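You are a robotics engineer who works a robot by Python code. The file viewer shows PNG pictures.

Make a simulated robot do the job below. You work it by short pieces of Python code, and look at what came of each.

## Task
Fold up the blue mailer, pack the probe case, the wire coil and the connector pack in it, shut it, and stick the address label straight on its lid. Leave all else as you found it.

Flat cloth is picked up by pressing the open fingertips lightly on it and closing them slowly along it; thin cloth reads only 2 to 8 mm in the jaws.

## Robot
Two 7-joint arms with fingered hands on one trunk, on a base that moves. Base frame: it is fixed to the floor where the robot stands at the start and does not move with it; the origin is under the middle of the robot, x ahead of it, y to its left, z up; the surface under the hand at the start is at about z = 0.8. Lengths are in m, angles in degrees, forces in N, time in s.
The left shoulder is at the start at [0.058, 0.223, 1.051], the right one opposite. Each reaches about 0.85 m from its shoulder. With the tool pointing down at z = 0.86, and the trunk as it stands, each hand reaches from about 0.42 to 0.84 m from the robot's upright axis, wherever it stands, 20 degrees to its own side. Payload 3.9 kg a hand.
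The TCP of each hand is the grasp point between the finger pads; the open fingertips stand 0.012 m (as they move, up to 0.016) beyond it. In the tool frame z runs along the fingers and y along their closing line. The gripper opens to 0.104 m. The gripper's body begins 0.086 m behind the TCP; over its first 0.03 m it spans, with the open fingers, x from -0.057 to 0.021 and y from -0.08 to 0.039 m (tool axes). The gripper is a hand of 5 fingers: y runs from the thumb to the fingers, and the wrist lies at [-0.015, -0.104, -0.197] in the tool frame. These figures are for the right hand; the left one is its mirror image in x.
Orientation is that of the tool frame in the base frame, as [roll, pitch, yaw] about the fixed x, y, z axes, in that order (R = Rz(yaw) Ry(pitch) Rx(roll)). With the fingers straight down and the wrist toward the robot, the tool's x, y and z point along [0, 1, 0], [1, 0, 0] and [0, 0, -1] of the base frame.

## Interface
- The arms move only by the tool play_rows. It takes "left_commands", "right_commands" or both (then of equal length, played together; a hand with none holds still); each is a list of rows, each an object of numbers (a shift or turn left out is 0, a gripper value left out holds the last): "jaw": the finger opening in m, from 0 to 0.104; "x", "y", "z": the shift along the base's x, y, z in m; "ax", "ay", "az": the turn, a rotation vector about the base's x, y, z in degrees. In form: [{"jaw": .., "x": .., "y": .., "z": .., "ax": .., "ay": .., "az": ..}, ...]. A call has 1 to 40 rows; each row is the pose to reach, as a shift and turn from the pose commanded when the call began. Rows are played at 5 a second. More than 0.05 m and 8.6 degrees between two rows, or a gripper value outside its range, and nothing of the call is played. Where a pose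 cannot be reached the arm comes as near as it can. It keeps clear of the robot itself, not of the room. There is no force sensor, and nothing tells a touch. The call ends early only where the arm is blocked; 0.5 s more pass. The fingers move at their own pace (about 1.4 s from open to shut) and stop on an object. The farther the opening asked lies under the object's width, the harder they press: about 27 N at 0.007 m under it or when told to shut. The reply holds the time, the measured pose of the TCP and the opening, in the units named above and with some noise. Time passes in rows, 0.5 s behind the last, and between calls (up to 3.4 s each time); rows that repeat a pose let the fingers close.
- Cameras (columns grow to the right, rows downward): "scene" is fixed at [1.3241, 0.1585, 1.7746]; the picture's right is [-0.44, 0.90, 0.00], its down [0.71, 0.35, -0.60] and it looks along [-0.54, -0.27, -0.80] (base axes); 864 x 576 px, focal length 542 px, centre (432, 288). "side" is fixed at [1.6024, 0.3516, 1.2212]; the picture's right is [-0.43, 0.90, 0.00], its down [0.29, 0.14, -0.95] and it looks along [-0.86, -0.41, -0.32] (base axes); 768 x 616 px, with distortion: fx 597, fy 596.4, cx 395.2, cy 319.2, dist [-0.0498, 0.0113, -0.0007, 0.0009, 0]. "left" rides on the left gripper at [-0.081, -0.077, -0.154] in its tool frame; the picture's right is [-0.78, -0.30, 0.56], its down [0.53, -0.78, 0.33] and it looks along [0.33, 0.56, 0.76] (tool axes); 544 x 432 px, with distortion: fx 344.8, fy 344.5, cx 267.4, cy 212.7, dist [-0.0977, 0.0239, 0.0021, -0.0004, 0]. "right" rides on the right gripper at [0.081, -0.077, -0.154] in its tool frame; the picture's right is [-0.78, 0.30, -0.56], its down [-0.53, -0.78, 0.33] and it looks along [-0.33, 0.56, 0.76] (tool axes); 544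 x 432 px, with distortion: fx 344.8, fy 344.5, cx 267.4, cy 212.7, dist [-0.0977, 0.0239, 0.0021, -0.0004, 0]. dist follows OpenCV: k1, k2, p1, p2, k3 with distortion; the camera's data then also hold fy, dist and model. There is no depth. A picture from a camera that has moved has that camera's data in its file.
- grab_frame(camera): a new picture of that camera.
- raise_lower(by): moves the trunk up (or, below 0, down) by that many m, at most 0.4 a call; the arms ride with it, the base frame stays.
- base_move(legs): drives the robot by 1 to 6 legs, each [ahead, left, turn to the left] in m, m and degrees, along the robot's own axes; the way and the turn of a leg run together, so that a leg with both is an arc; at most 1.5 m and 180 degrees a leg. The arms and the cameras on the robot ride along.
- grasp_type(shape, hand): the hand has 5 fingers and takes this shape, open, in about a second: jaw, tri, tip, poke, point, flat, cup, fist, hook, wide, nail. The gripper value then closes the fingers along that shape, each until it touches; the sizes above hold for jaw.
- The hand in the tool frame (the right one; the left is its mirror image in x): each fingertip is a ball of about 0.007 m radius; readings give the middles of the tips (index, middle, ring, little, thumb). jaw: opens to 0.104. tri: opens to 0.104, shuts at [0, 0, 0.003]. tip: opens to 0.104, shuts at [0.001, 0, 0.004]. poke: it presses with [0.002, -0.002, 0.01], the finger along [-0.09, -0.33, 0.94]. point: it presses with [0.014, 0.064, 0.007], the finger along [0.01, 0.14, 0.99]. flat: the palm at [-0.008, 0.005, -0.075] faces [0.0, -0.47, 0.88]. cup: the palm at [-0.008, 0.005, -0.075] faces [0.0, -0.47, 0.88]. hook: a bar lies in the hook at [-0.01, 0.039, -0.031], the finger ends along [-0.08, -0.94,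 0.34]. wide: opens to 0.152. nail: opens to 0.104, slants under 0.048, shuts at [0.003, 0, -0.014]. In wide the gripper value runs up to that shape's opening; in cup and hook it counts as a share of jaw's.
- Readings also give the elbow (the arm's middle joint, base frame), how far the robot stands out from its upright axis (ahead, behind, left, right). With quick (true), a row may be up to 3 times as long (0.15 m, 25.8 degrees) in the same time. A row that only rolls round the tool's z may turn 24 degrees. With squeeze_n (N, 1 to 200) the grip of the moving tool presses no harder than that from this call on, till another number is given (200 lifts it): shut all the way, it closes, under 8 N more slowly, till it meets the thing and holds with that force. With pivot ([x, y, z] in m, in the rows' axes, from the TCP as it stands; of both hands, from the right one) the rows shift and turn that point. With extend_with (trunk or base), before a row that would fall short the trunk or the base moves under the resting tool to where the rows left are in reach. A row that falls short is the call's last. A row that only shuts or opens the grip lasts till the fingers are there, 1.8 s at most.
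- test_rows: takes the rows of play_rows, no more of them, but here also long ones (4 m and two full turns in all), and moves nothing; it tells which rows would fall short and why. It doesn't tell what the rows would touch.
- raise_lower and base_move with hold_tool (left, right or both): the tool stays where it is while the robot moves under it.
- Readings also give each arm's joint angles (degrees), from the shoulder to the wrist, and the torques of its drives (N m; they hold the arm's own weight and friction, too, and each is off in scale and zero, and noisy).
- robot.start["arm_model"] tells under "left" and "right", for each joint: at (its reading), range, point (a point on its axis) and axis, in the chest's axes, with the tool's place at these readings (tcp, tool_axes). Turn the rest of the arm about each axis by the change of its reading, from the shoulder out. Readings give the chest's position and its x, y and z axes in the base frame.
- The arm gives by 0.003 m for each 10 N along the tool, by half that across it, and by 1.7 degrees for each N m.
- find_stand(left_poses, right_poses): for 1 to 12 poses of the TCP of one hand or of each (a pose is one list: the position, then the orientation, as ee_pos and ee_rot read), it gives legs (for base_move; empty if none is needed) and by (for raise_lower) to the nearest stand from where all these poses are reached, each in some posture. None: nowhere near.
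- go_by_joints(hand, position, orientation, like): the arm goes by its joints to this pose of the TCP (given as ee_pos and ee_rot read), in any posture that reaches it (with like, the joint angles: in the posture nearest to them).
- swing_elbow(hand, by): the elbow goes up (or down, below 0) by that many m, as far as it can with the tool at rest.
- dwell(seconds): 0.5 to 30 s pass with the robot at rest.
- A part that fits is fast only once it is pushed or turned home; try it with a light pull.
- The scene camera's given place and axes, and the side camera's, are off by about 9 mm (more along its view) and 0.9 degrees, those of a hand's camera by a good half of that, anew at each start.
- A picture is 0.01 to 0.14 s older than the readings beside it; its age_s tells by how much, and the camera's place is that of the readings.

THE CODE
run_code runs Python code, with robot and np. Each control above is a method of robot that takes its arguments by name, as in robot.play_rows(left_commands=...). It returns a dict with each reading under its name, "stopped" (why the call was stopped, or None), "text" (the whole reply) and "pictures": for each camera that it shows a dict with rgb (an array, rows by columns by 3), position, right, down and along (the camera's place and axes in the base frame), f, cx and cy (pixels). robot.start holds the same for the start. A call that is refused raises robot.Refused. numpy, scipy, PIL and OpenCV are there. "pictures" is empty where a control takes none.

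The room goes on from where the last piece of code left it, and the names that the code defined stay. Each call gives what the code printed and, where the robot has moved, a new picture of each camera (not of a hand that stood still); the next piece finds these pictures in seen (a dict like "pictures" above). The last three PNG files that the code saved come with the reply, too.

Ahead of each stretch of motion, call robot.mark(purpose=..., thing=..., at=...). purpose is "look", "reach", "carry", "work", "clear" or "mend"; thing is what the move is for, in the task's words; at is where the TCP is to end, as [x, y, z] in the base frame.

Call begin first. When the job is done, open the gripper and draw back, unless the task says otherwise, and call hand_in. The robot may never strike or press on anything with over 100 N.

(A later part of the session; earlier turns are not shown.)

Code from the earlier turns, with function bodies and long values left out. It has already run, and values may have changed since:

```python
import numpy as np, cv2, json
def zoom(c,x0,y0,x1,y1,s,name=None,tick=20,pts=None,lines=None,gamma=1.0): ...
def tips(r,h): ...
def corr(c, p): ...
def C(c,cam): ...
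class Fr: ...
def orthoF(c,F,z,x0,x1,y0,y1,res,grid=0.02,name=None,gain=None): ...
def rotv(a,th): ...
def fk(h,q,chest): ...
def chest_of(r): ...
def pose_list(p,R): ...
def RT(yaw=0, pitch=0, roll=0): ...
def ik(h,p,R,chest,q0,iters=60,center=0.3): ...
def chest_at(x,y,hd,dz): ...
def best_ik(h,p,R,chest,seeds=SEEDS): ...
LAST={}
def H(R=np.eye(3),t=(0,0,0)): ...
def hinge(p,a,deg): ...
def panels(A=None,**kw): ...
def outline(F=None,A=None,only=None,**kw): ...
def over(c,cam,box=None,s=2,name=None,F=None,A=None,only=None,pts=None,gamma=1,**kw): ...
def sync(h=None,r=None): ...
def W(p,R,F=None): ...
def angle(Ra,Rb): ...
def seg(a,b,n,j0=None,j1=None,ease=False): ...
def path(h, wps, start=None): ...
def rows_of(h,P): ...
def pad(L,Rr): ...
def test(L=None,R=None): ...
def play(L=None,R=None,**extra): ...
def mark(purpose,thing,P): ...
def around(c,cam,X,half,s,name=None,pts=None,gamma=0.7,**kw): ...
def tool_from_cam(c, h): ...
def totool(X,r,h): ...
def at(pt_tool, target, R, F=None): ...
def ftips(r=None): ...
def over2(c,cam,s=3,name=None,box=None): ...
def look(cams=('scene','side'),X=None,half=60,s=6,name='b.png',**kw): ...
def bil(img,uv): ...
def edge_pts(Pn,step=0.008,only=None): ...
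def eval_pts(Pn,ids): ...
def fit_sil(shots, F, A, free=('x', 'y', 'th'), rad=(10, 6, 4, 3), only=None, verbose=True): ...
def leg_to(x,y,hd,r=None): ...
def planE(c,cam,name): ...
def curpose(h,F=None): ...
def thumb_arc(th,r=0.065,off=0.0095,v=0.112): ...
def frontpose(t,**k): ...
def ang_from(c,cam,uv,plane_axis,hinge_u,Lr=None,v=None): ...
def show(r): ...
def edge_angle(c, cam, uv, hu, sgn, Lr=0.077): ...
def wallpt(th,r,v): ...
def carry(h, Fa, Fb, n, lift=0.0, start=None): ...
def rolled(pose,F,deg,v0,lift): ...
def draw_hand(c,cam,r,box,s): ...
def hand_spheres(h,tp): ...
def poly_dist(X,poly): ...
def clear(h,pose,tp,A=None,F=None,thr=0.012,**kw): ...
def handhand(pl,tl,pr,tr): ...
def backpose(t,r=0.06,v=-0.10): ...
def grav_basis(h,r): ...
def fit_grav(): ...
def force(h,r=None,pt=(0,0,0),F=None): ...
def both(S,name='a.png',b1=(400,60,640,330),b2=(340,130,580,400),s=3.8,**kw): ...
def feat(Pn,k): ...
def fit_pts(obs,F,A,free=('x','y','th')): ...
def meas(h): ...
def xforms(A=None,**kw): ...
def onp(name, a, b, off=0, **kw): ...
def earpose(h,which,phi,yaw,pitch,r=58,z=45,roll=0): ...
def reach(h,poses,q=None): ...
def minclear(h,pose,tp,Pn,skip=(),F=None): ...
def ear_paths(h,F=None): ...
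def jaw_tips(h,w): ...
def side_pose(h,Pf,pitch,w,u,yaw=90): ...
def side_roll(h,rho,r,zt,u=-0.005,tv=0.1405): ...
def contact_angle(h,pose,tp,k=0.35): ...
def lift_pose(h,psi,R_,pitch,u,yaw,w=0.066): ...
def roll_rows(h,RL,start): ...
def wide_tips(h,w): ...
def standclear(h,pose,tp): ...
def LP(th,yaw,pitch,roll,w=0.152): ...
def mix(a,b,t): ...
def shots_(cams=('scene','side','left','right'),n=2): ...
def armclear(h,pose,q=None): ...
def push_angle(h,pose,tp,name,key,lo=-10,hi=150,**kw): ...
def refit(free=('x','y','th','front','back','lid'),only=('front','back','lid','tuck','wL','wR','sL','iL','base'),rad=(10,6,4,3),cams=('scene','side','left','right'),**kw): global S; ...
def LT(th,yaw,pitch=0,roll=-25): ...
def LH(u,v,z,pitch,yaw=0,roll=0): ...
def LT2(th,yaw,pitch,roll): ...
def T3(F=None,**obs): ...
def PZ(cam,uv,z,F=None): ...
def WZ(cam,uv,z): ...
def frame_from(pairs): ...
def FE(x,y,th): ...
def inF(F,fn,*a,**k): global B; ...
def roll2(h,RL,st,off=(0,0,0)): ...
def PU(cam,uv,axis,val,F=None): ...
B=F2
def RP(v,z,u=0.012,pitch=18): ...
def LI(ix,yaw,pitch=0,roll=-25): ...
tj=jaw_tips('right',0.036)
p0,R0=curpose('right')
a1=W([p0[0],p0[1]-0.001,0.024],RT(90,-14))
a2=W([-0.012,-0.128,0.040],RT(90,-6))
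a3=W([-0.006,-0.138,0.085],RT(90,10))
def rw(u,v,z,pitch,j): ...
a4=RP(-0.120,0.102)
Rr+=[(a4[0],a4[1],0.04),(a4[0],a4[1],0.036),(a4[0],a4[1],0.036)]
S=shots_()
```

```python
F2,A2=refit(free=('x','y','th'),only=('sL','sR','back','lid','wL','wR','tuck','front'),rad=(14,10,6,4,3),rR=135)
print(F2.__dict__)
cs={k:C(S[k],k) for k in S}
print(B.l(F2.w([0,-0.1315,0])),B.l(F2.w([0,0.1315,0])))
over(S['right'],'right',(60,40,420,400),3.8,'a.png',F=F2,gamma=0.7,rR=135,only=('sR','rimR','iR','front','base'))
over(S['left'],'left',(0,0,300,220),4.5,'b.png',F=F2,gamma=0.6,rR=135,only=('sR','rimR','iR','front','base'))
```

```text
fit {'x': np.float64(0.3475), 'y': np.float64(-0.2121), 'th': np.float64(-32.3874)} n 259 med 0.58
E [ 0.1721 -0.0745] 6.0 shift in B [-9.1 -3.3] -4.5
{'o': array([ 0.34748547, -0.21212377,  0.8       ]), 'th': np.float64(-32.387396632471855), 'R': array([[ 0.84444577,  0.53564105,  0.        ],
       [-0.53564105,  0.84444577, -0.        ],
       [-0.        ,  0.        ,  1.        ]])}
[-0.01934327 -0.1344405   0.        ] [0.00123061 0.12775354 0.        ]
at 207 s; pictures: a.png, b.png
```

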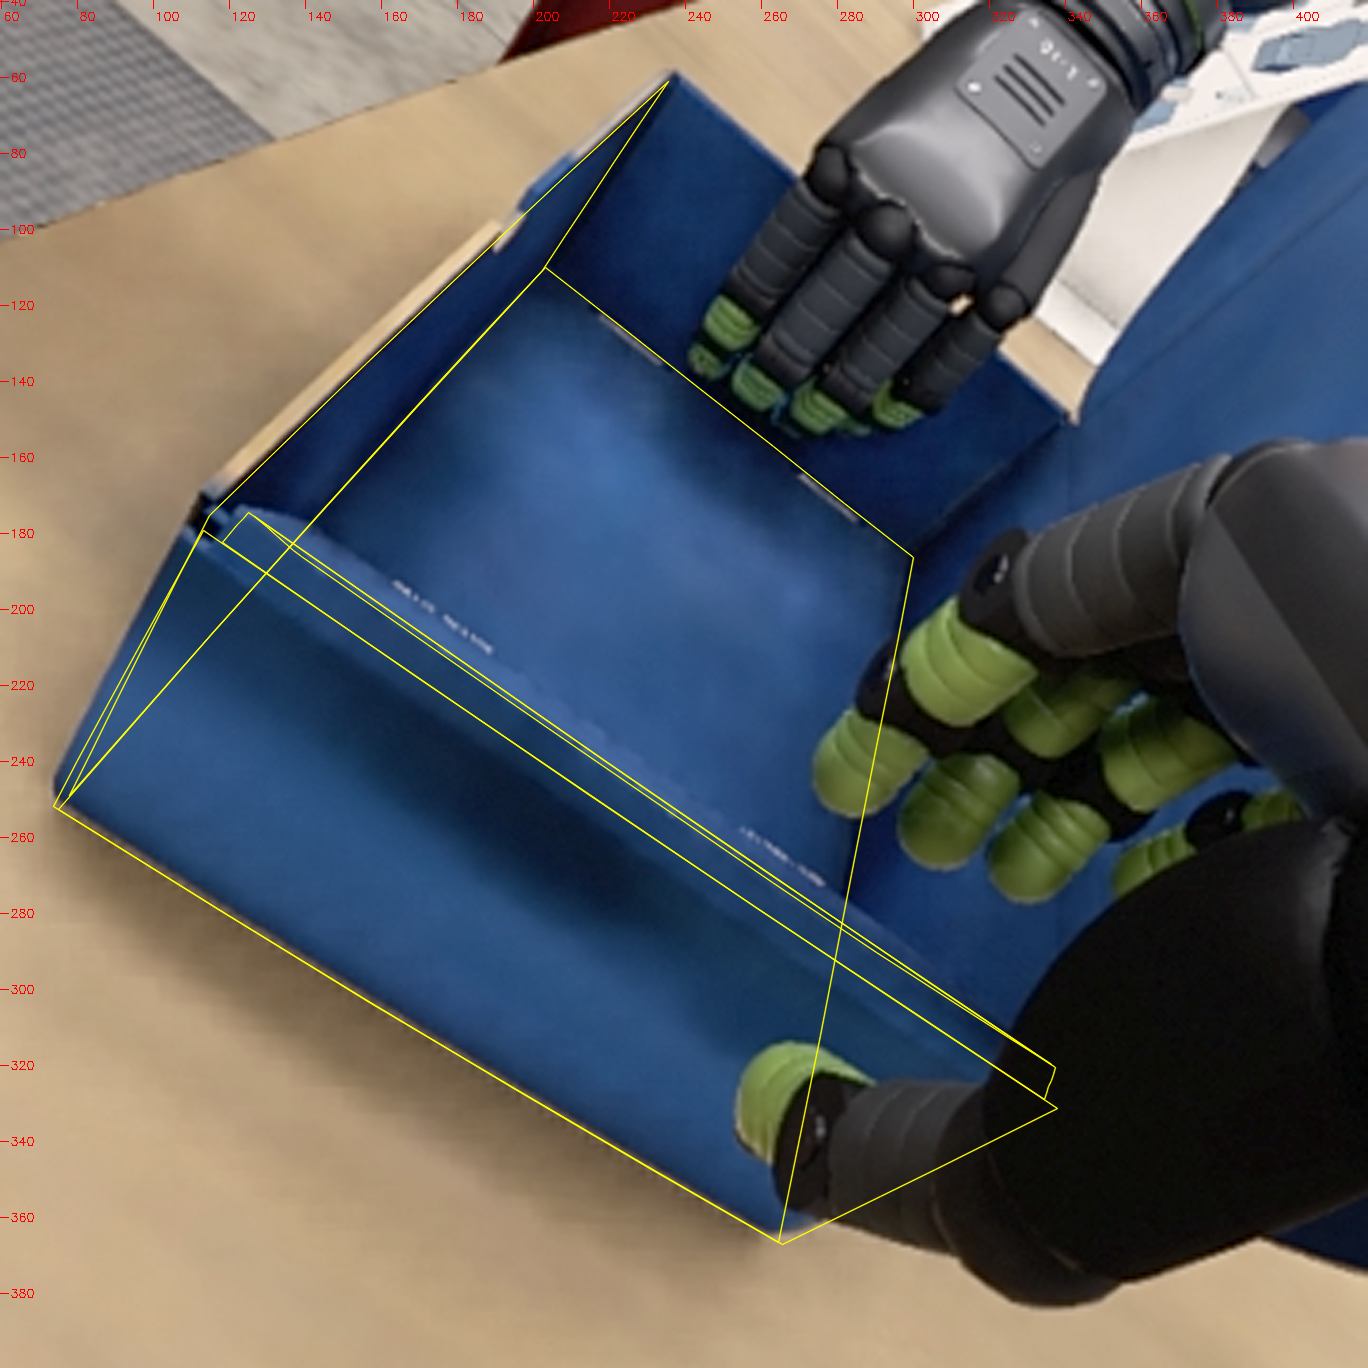

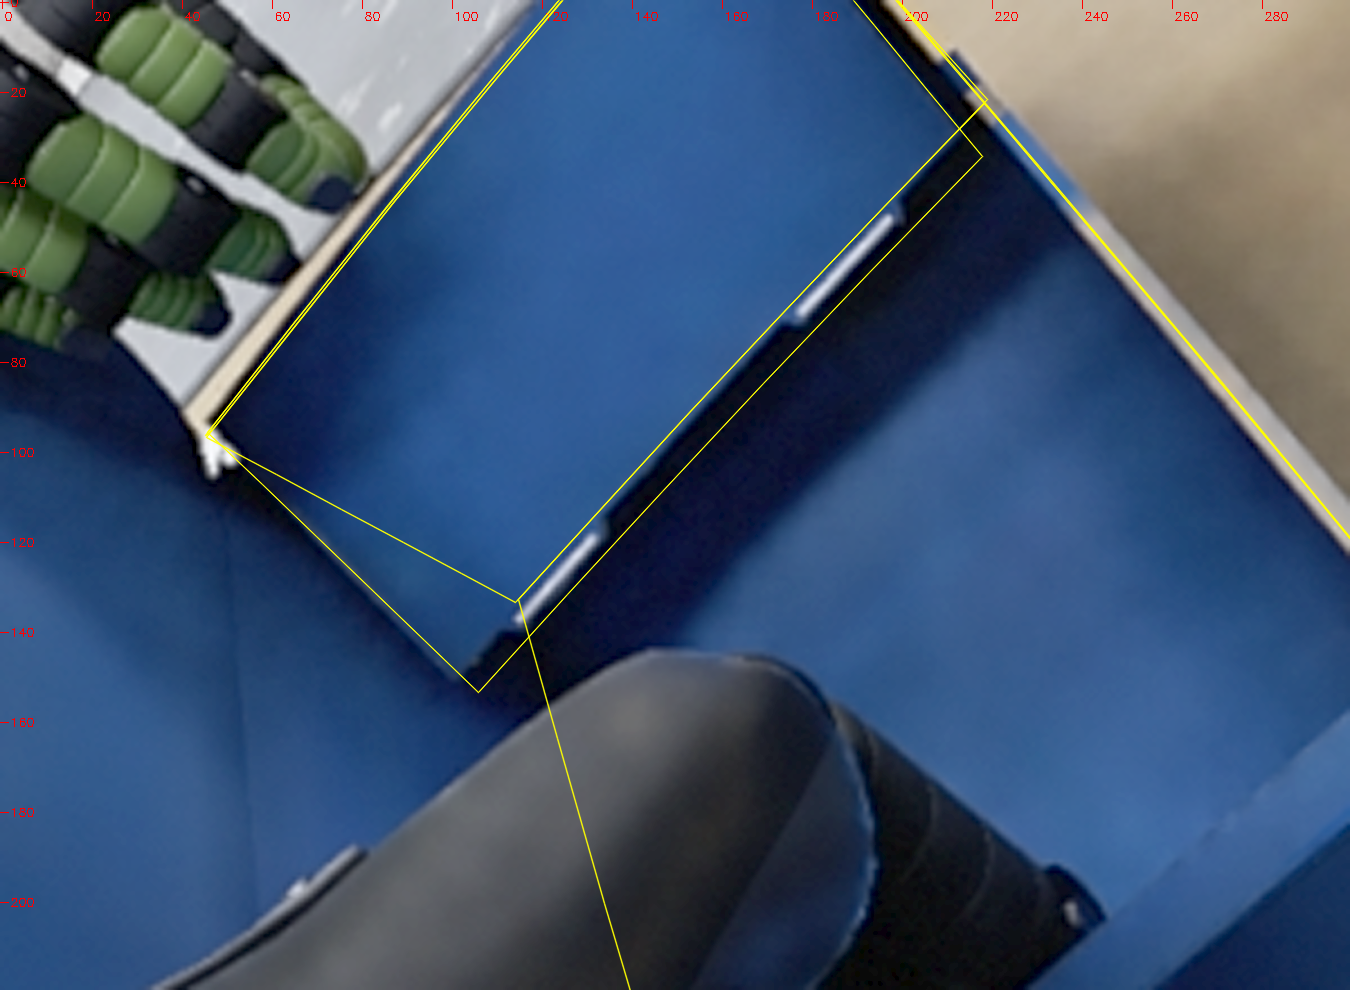

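```python
B=Fr(*F2.w([0,0.0012,0])[:2],F2.th)
q1=RP(-0.1243,0.097,u=0.016); q2=RP(-0.1240,0.078,u=0.016)
Rr=path('right',[(q1,None,0.008),(q1,None,0.01),(q2,None,0.004),(q2,None,0.01)])
print(reach('right',Rr))
mark('work','blue mailer, right side wall rim',Rr)
r=play(R=Rr)
ftips(); print(force('right'),force('left'))
S=shots_(); cs={k:C(S[k],k) for k in S}
over(S['right'],'right',(60,40,420,400),3.8,'a.png',gamma=0.7,only=('sR','rimR','front'))
zoom(S['left'],0,0,300,220,4.5,'b.png',gamma=0.6);
```

```text
([(0, 23), (0, 26), (0, 28), (0, 29), (0, 29), (0, 29), (0, 29), (0, 29), (0, 29), (0, 29)], array([ 55.,  35., -48.,  57., 111., -86., -90.]))
t 209.5 stopped None
  left B [-18.  127.1  24.8] rot [-176.0, 0.3, -39.5] w 0.0014 wide q [42.1, 26.3, -46.6, 90.2, 69.0, -77.9, -47.3] tq [14.71, 1.89, 7.18, 4.0, 0.32, 0.45, -0.18]
  right B [   6.2 -147.5   80. ] rot [161.7, 0.3, 147.7] w 0.0374 jaw q [49.2, 30.4, -31.6, 60.9, 98.1, -92.6, -86.4] tq [10.68, 6.28, 3.17, 2.87, -0.55, 0.02, -0.03]
    right off cmd (B, mm) [1.4 1.5 6.3] deg 0.4
  left tips B: ix [-22.5 120.4  19.5] mid [ -7.9 120.3  22.1] th [-14.9 139.1  22.9] tool ix/th [-0.0036, 0.0076, 0.0048] [0.0016, -0.0121, 0.0027]
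  right tips B: ix [   0.2 -122.2   84.7] mid [  16.8 -121.3   83.4] th [   6.4 -171.7   68.3] tool ix/th [0.006, 0.0255, 0.0035] [-0.0001, -0.0267, 0.0035]
(array([-0.4, -1. , -9.9]), 1.5) (array([1.1, 0.7, 0.2]), 1.0)
at 209 s; pictures: scene, right, side, a.png, b.png
```

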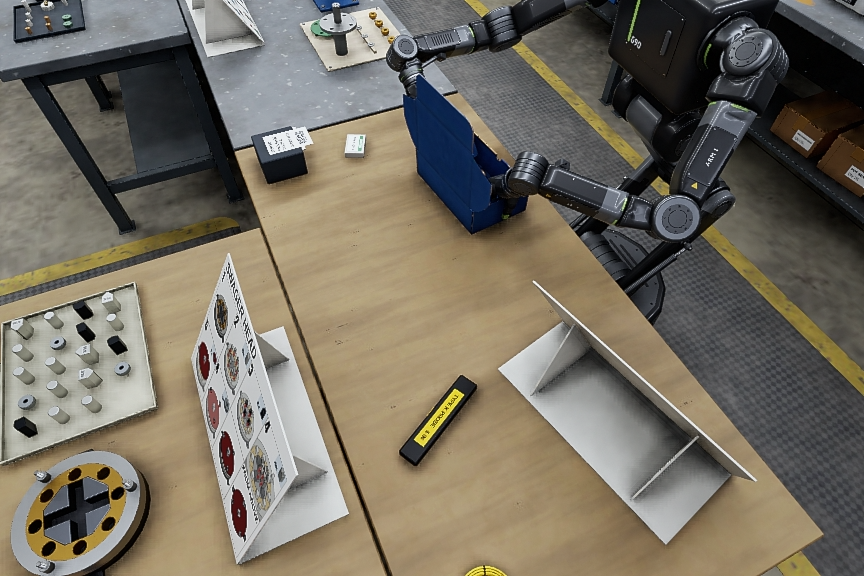

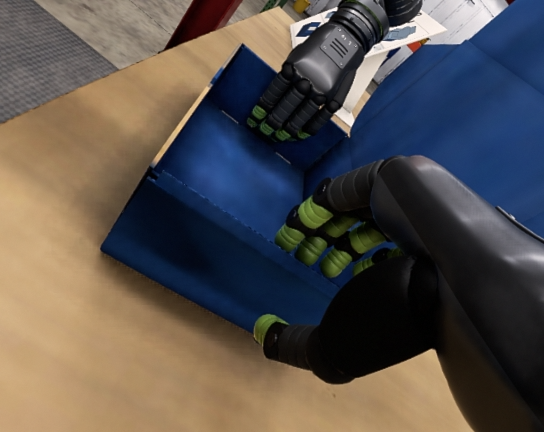

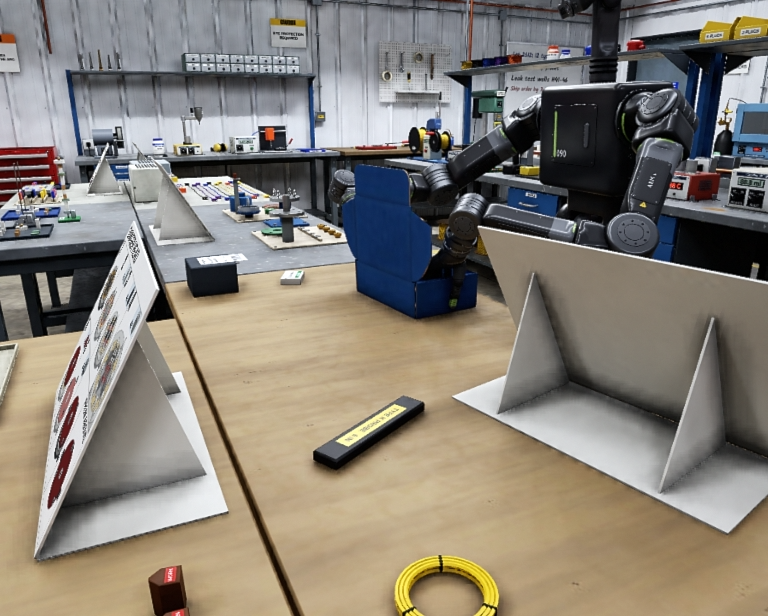

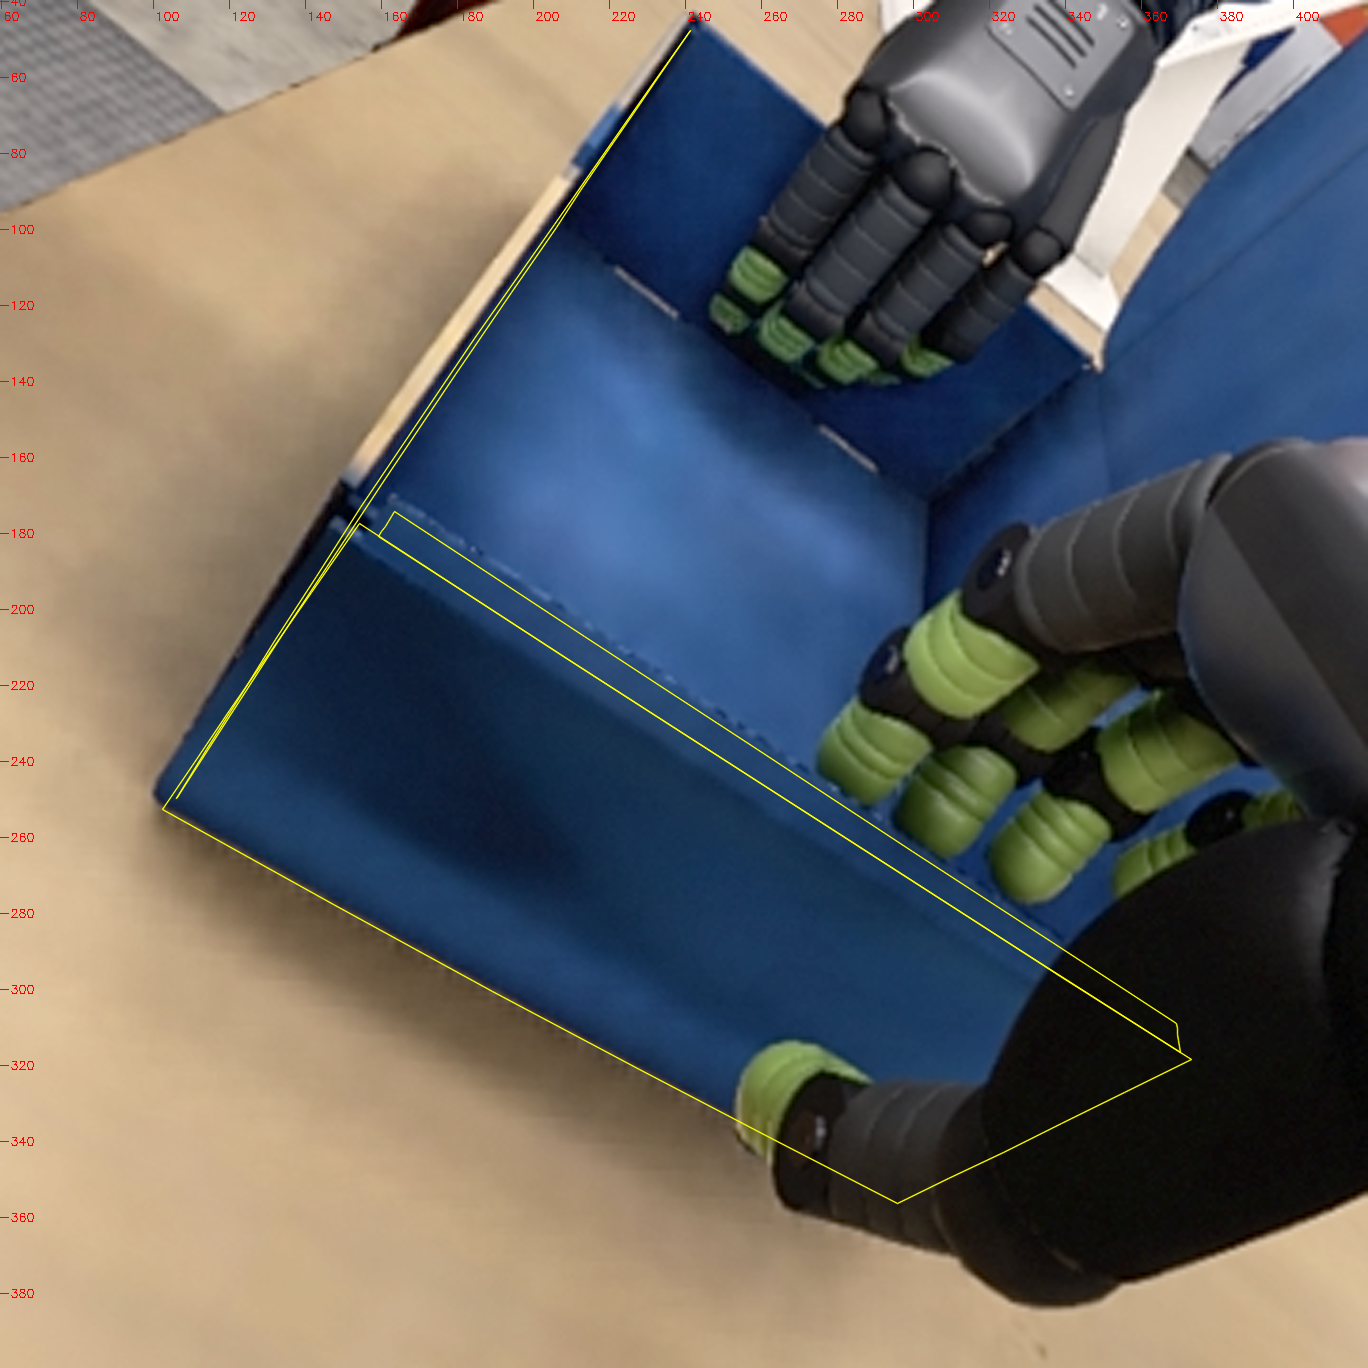

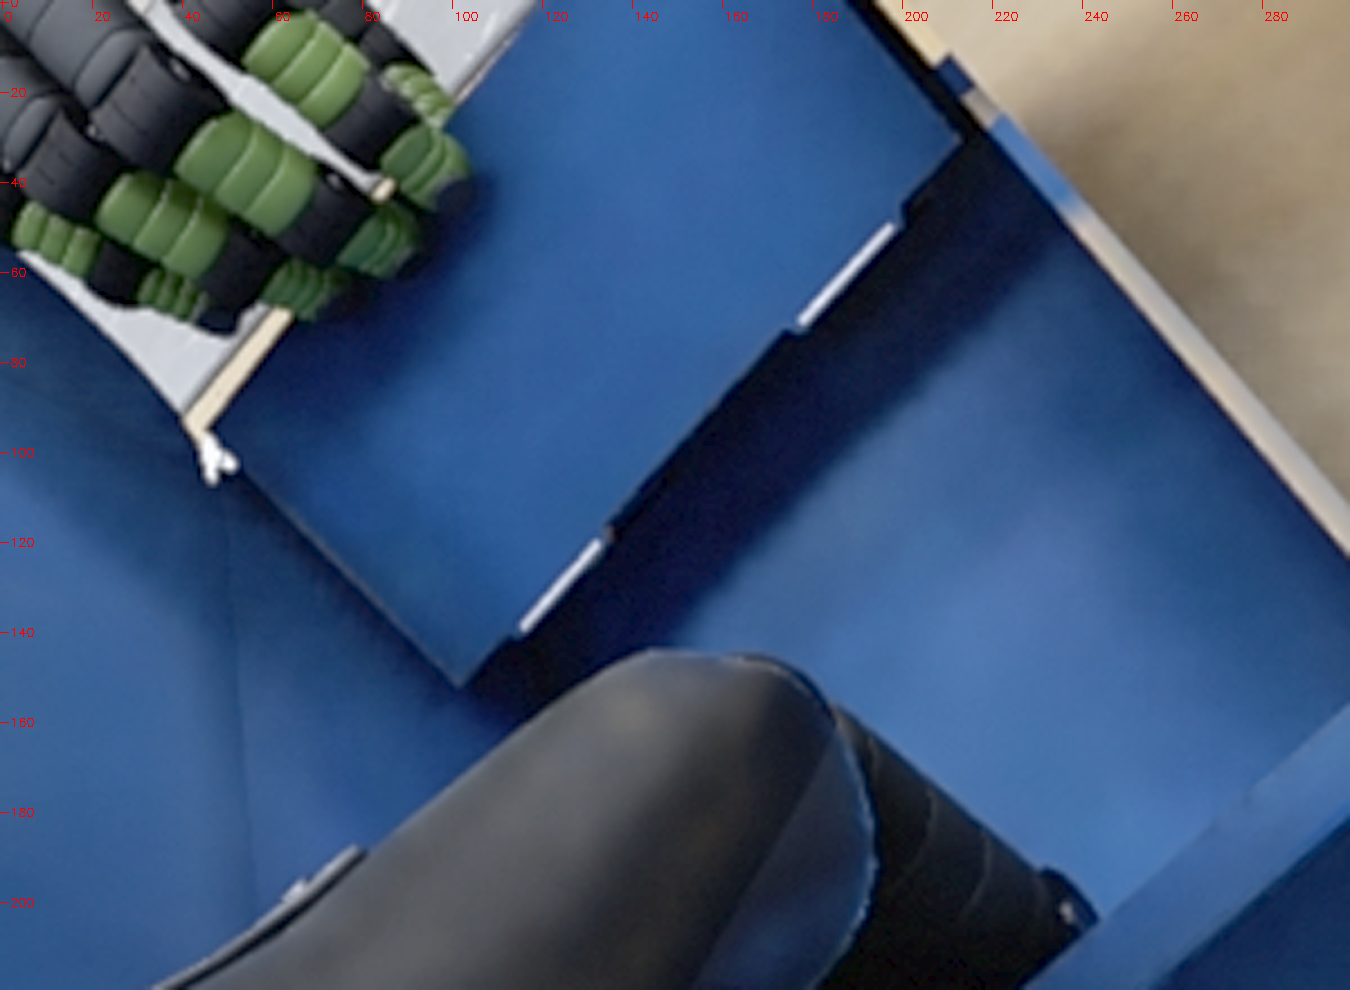

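```python
q3=RP(-0.1250,0.070,u=0.016)
Rr=path('right',[(q3,None,0.003),(q3,None,0.01)])
r=play(R=Rr)
ftips(); print(force('right'),force('left'))
S=shots_(); cs={k:C(S[k],k) for k in S}
over(S['right'],'right',(60,40,420,400),3.8,'a.png',gamma=0.7,only=('sR','rimR','front'))
zoom(S['left'],0,0,300,220,4.5,'b.png',gamma=0.6);
```

```text
t 210.8 stopped None
  left B [-17.1 126.8  25.1] rot [-175.8, 0.3, -39.4] w 0.0014 wide q [42.4, 26.1, -46.8, 89.8, 69.0, -78.1, -47.3] tq [13.79, 2.72, 6.63, 2.97, 0.02, -0.04, -0.22]
  right B [   5.8 -145.7   74.7] rot [161.1, 0.4, 147.9] w 0.0372 jaw q [49.1, 29.8, -31.6, 59.4, 98.2, -92.5, -87.7] tq [8.26, 11.14, 2.53, -0.2, -2.7, 0.56, 0.0]
    right off cmd (B, mm) [1.  4.2 9. ] deg 1.0
  left tips B: ix [-21.6 120.   19.8] mid [ -7.  120.   22.3] th [-14.  138.8  23.3] tool ix/th [-0.0036, 0.0076, 0.0048] [0.0016, -0.0121, 0.0027]
  right tips B: ix [   0.4 -118.1   79.8] mid [  16.8 -119.    79.8] th [   6.1 -169.9   62.7] tool ix/th [0.0053, 0.0278, 0.0041] [-0.0001, -0.0267, 0.0035]
(array([  1.9,  -8.4, -16.1]), 3.5) (array([ 0.8,  2.5, -1.9]), 0.9)
at 211 s; pictures: scene, right, side, a.png, b.png
```

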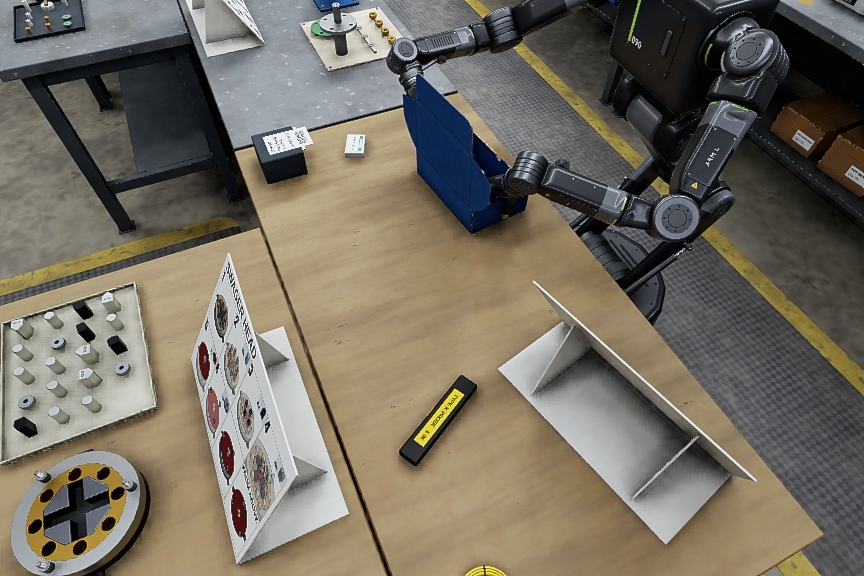

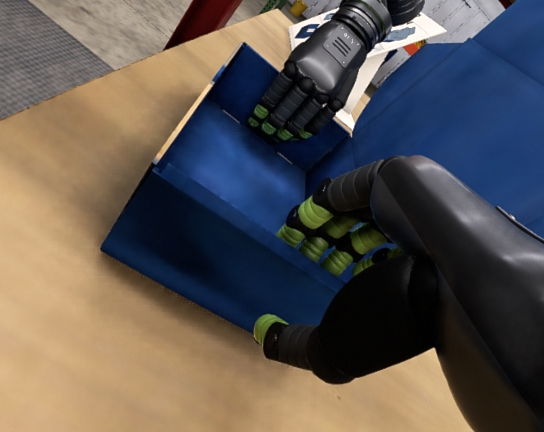

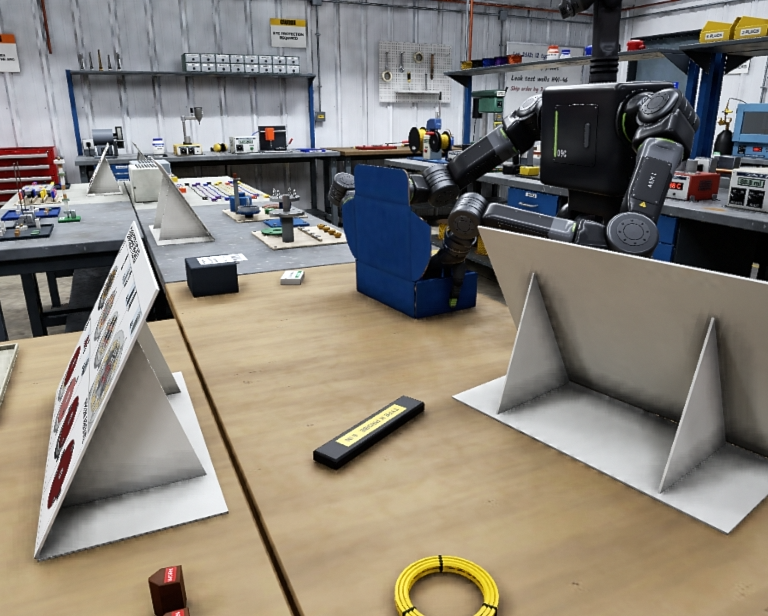

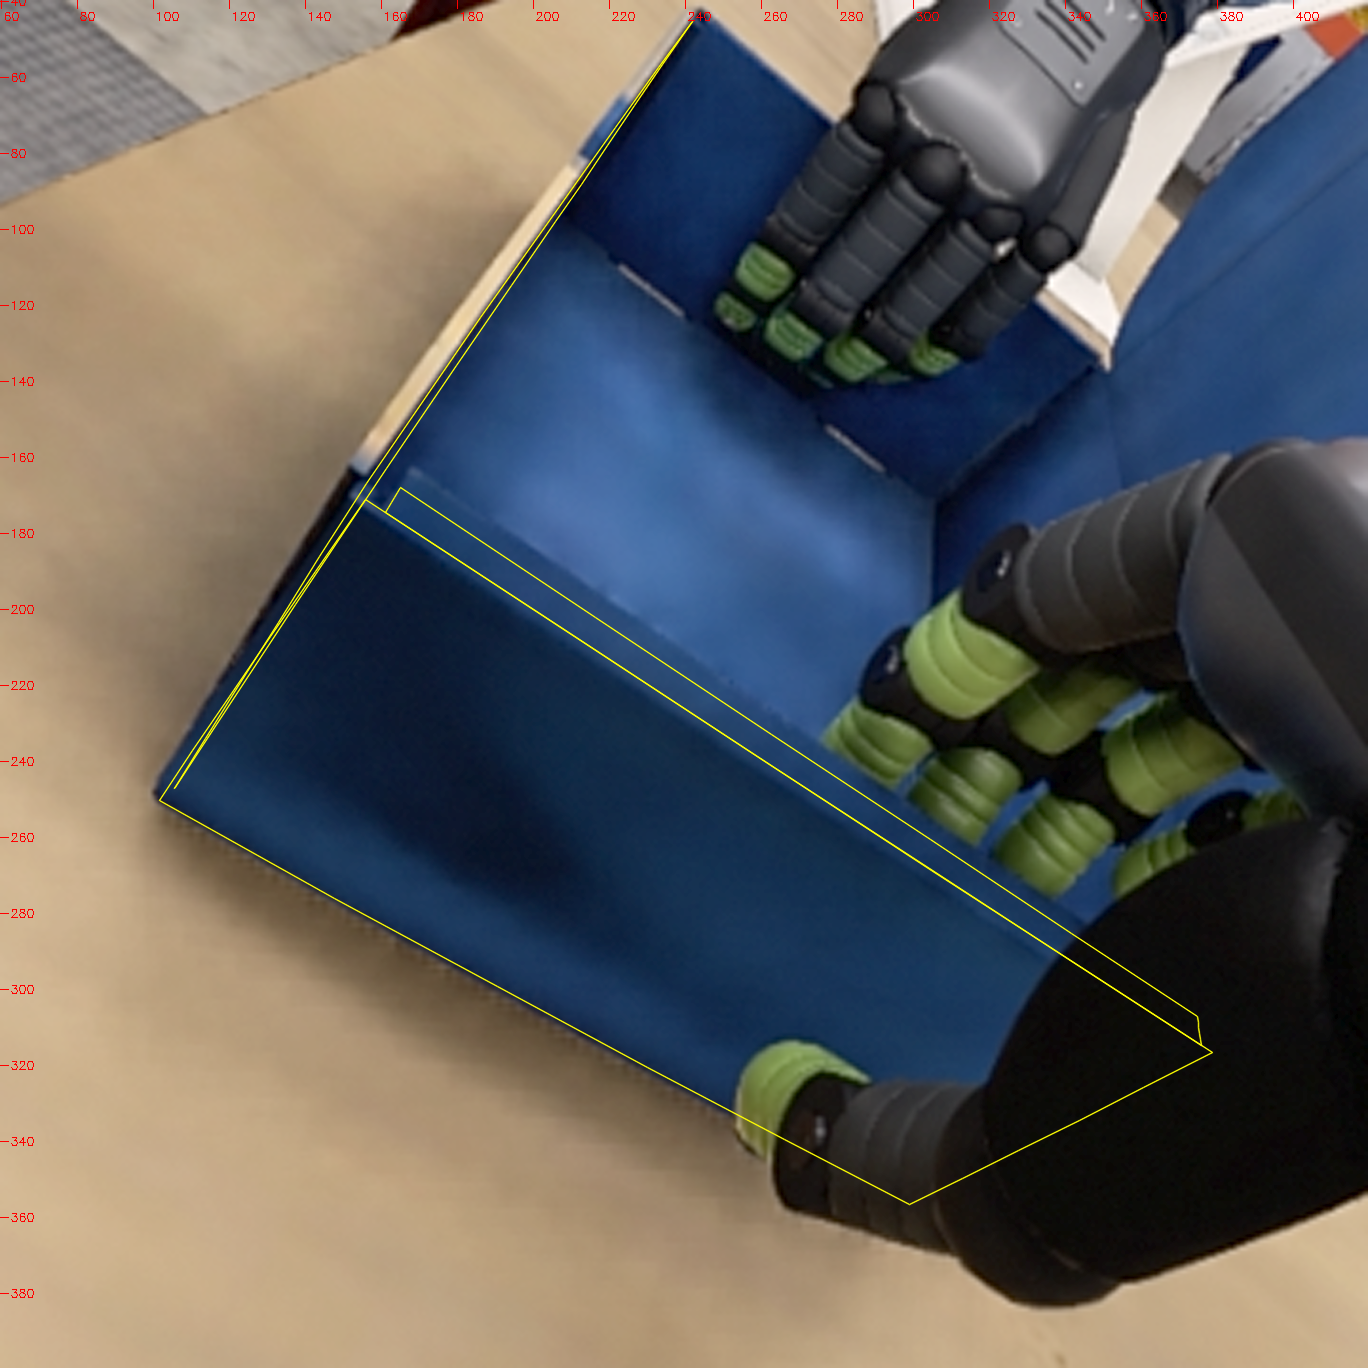

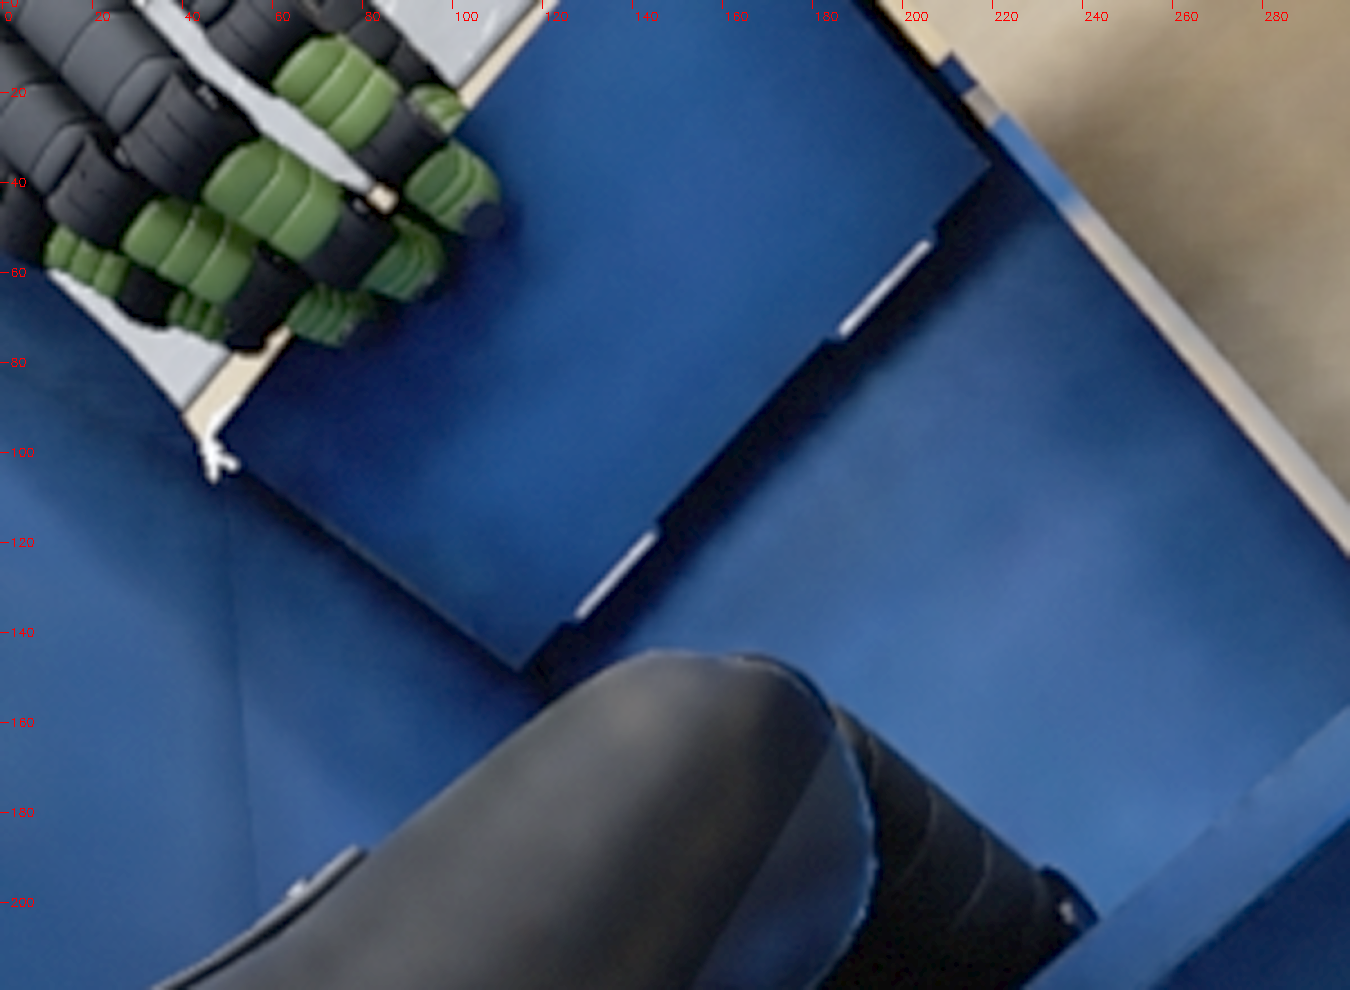

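```python
T=tips(LAST,'right')
a=over(S['right'],'right',(220,170,380,310),8,'a.png',gamma=0.7,only=('sR','rimR'),pts=T)
b=over(S['left'],'left',(20,0,180,140),8,'b.png',gamma=0.7,only=('sR','rimR'),pts=T)
print(B.l(cs['right']['position']),B.l(cs['left']['position']))
print(np.round(B.l(T)*1000,1))
```

```text
[-0.08334547 -0.26734277  0.19220418] [-0.0861357   0.2019734   0.18831056]
[[   0.4 -118.1   79.8]
 [  16.8 -119.    79.8]
 [  34.1 -120.5   83.5]
 [  47.4 -122.8   94.9]
 [   6.1 -169.9   62.7]]
at 211 s; pictures: a.png, b.png
```

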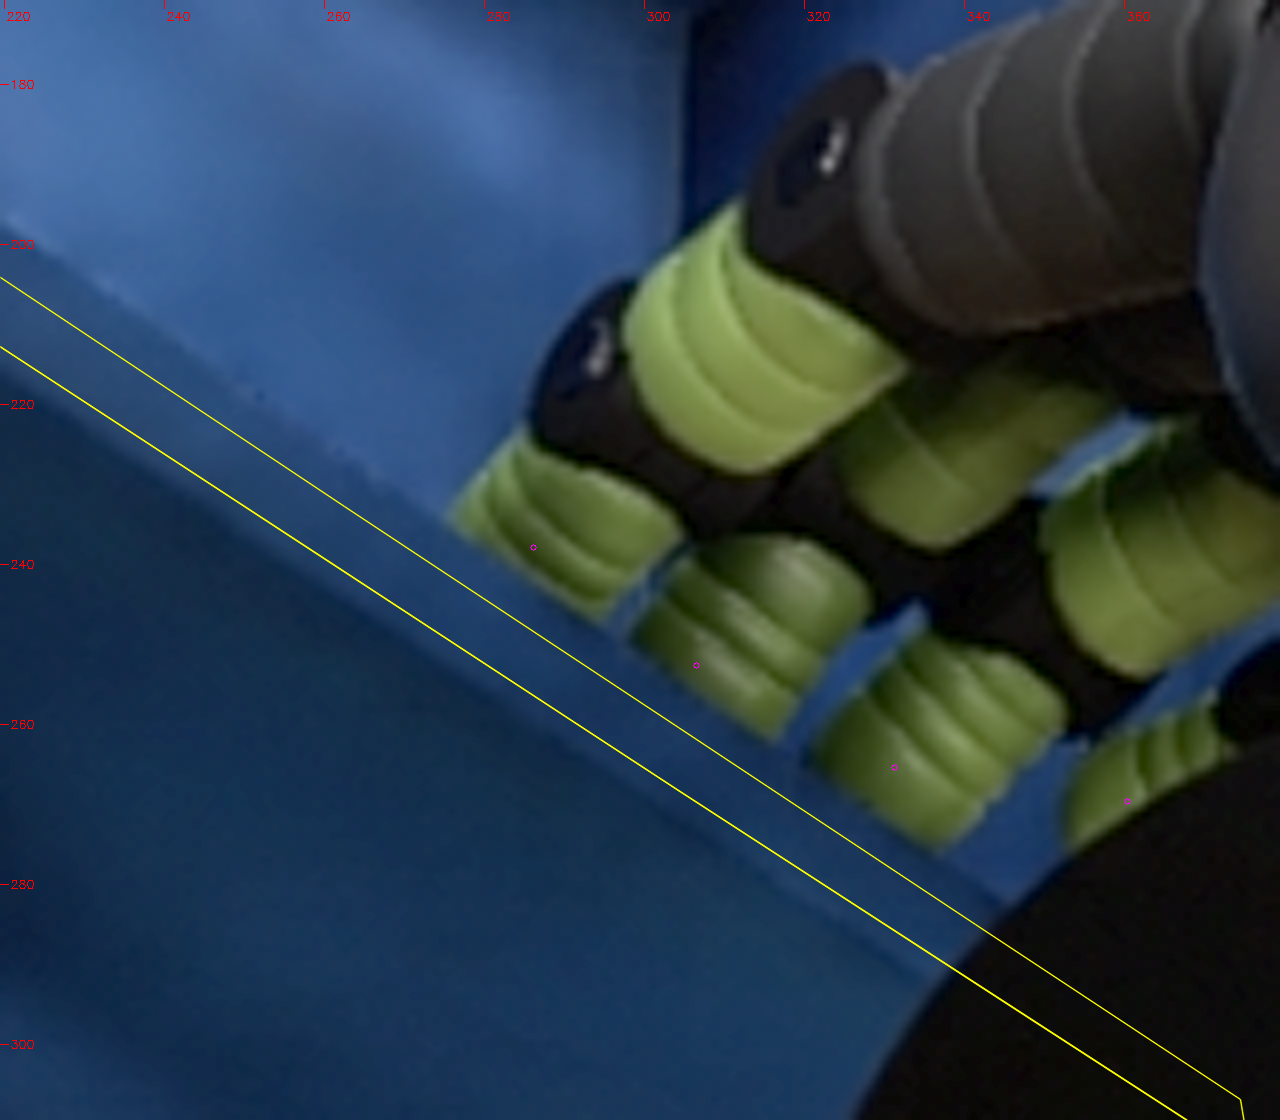

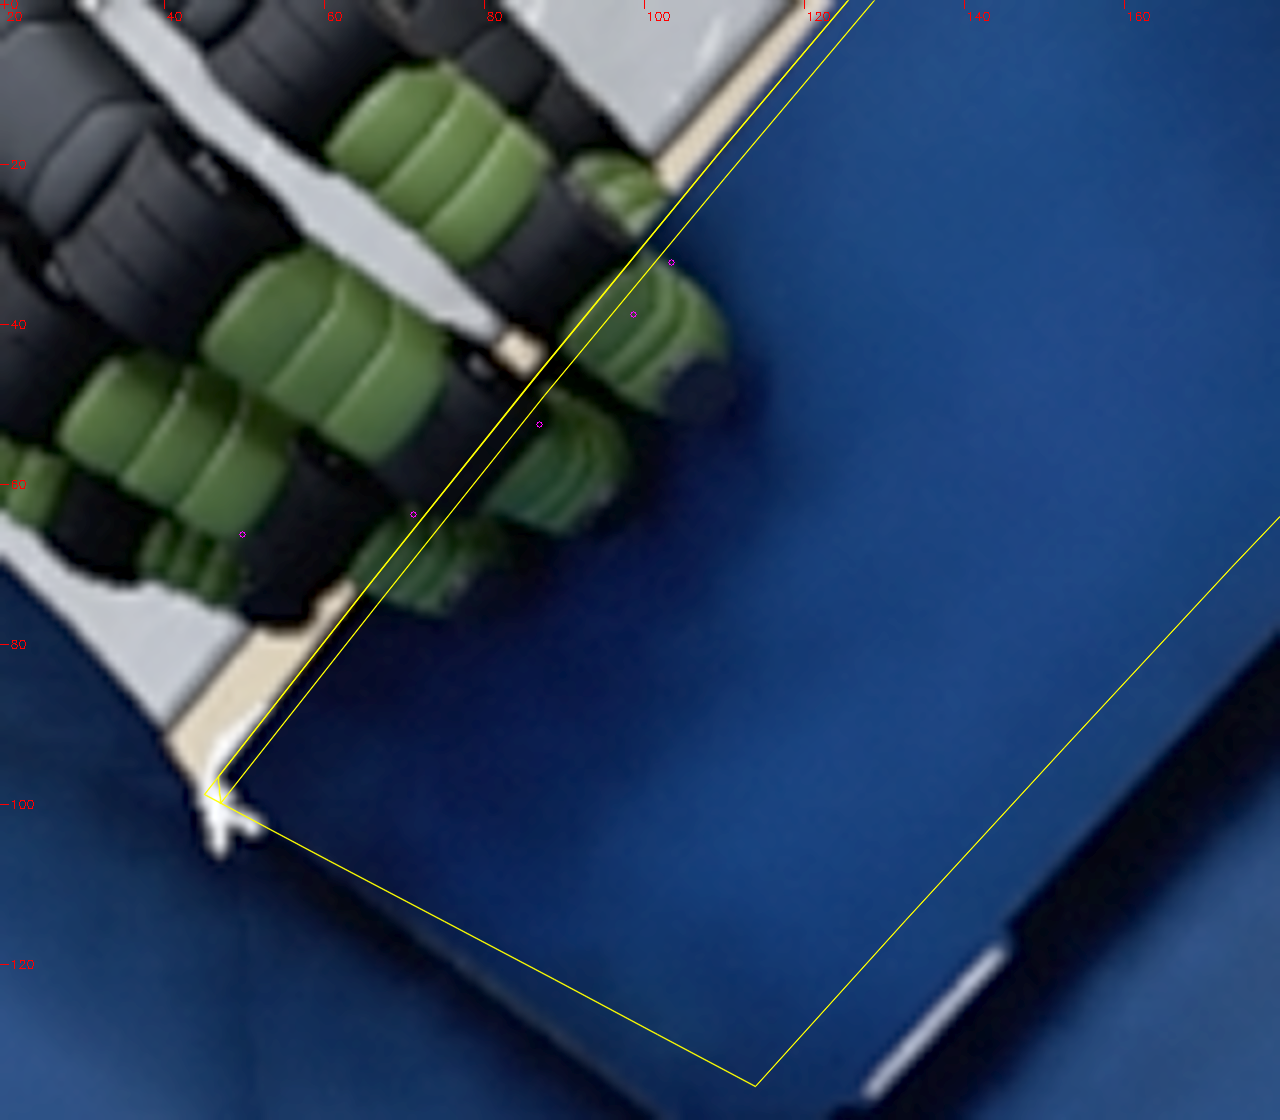

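```python
q1=RP(-0.1240,0.096,u=0.016); q2=RP(-0.1292,0.096,u=0.016); q3=RP(-0.1290,0.086,u=0.016); q4=RP(-0.1278,0.076,u=0.016)
Rr=path('right',[(q1,None,0.009),(q1,None,0.01),(q2,None,0.01),(q2,None,0.01),(q3,None,0.005),(q4,None,0.0035),(q4,None,0.01)])
mark('mend','blue mailer, right side wall rim',Rr)
r=play(R=Rr)
ftips(); print(force('right'),force('left'))
S=shots_(); cs={k:C(S[k],k) for k in S}
T=tips(LAST,'right')
a=over(S['right'],'right',(220,170,380,310),8,'a.png',gamma=0.7,only=('sR','rimR'),pts=T)
zoom(S['left'],0,0,300,220,4.5,'b.png',gamma=0.6);
```

```text
t 214.3 stopped None
  left B [-17.6 126.6  24.9] rot [-175.8, 0.5, -39.5] w 0.0015 wide q [42.3, 26.1, -46.6, 89.8, 69.2, -78.1, -47.3] tq [14.7, 2.54, 7.13, 3.12, 0.05, 0.18, -0.26]
  right B [   6.  -150.    80.9] rot [161.0, 0.5, 147.9] w 0.038 jaw q [49.4, 30.1, -30.8, 59.7, 98.1, -93.4, -87.4] tq [8.62, 7.95, 1.18, 0.93, -2.09, 0.27, -0.06]
    right off cmd (B, mm) [1.2 2.8 9.2] deg 1.2
  left tips B: ix [-23.9 120.3  20.7] mid [ -8.  119.4  20.6] th [-15.3 137.2  22.1] tool ix/th [-0.0055, 0.0073, 0.0037] [0.001, -0.0106, 0.0036]
  right tips B: ix [  -0.6 -123.6   85.8] mid [  16.9 -122.5   85.6] th [   6.4 -174.1   68.9] tool ix/th [0.0065, 0.0266, 0.0039] [-0.0001, -0.0267, 0.0035]
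(array([  0.8,  -3.5, -16.7]), 1.5) (array([ 1.6,  2.2, -0.7]), 0.8)
at 214 s; pictures: scene, right, side, a.png, b.png
```

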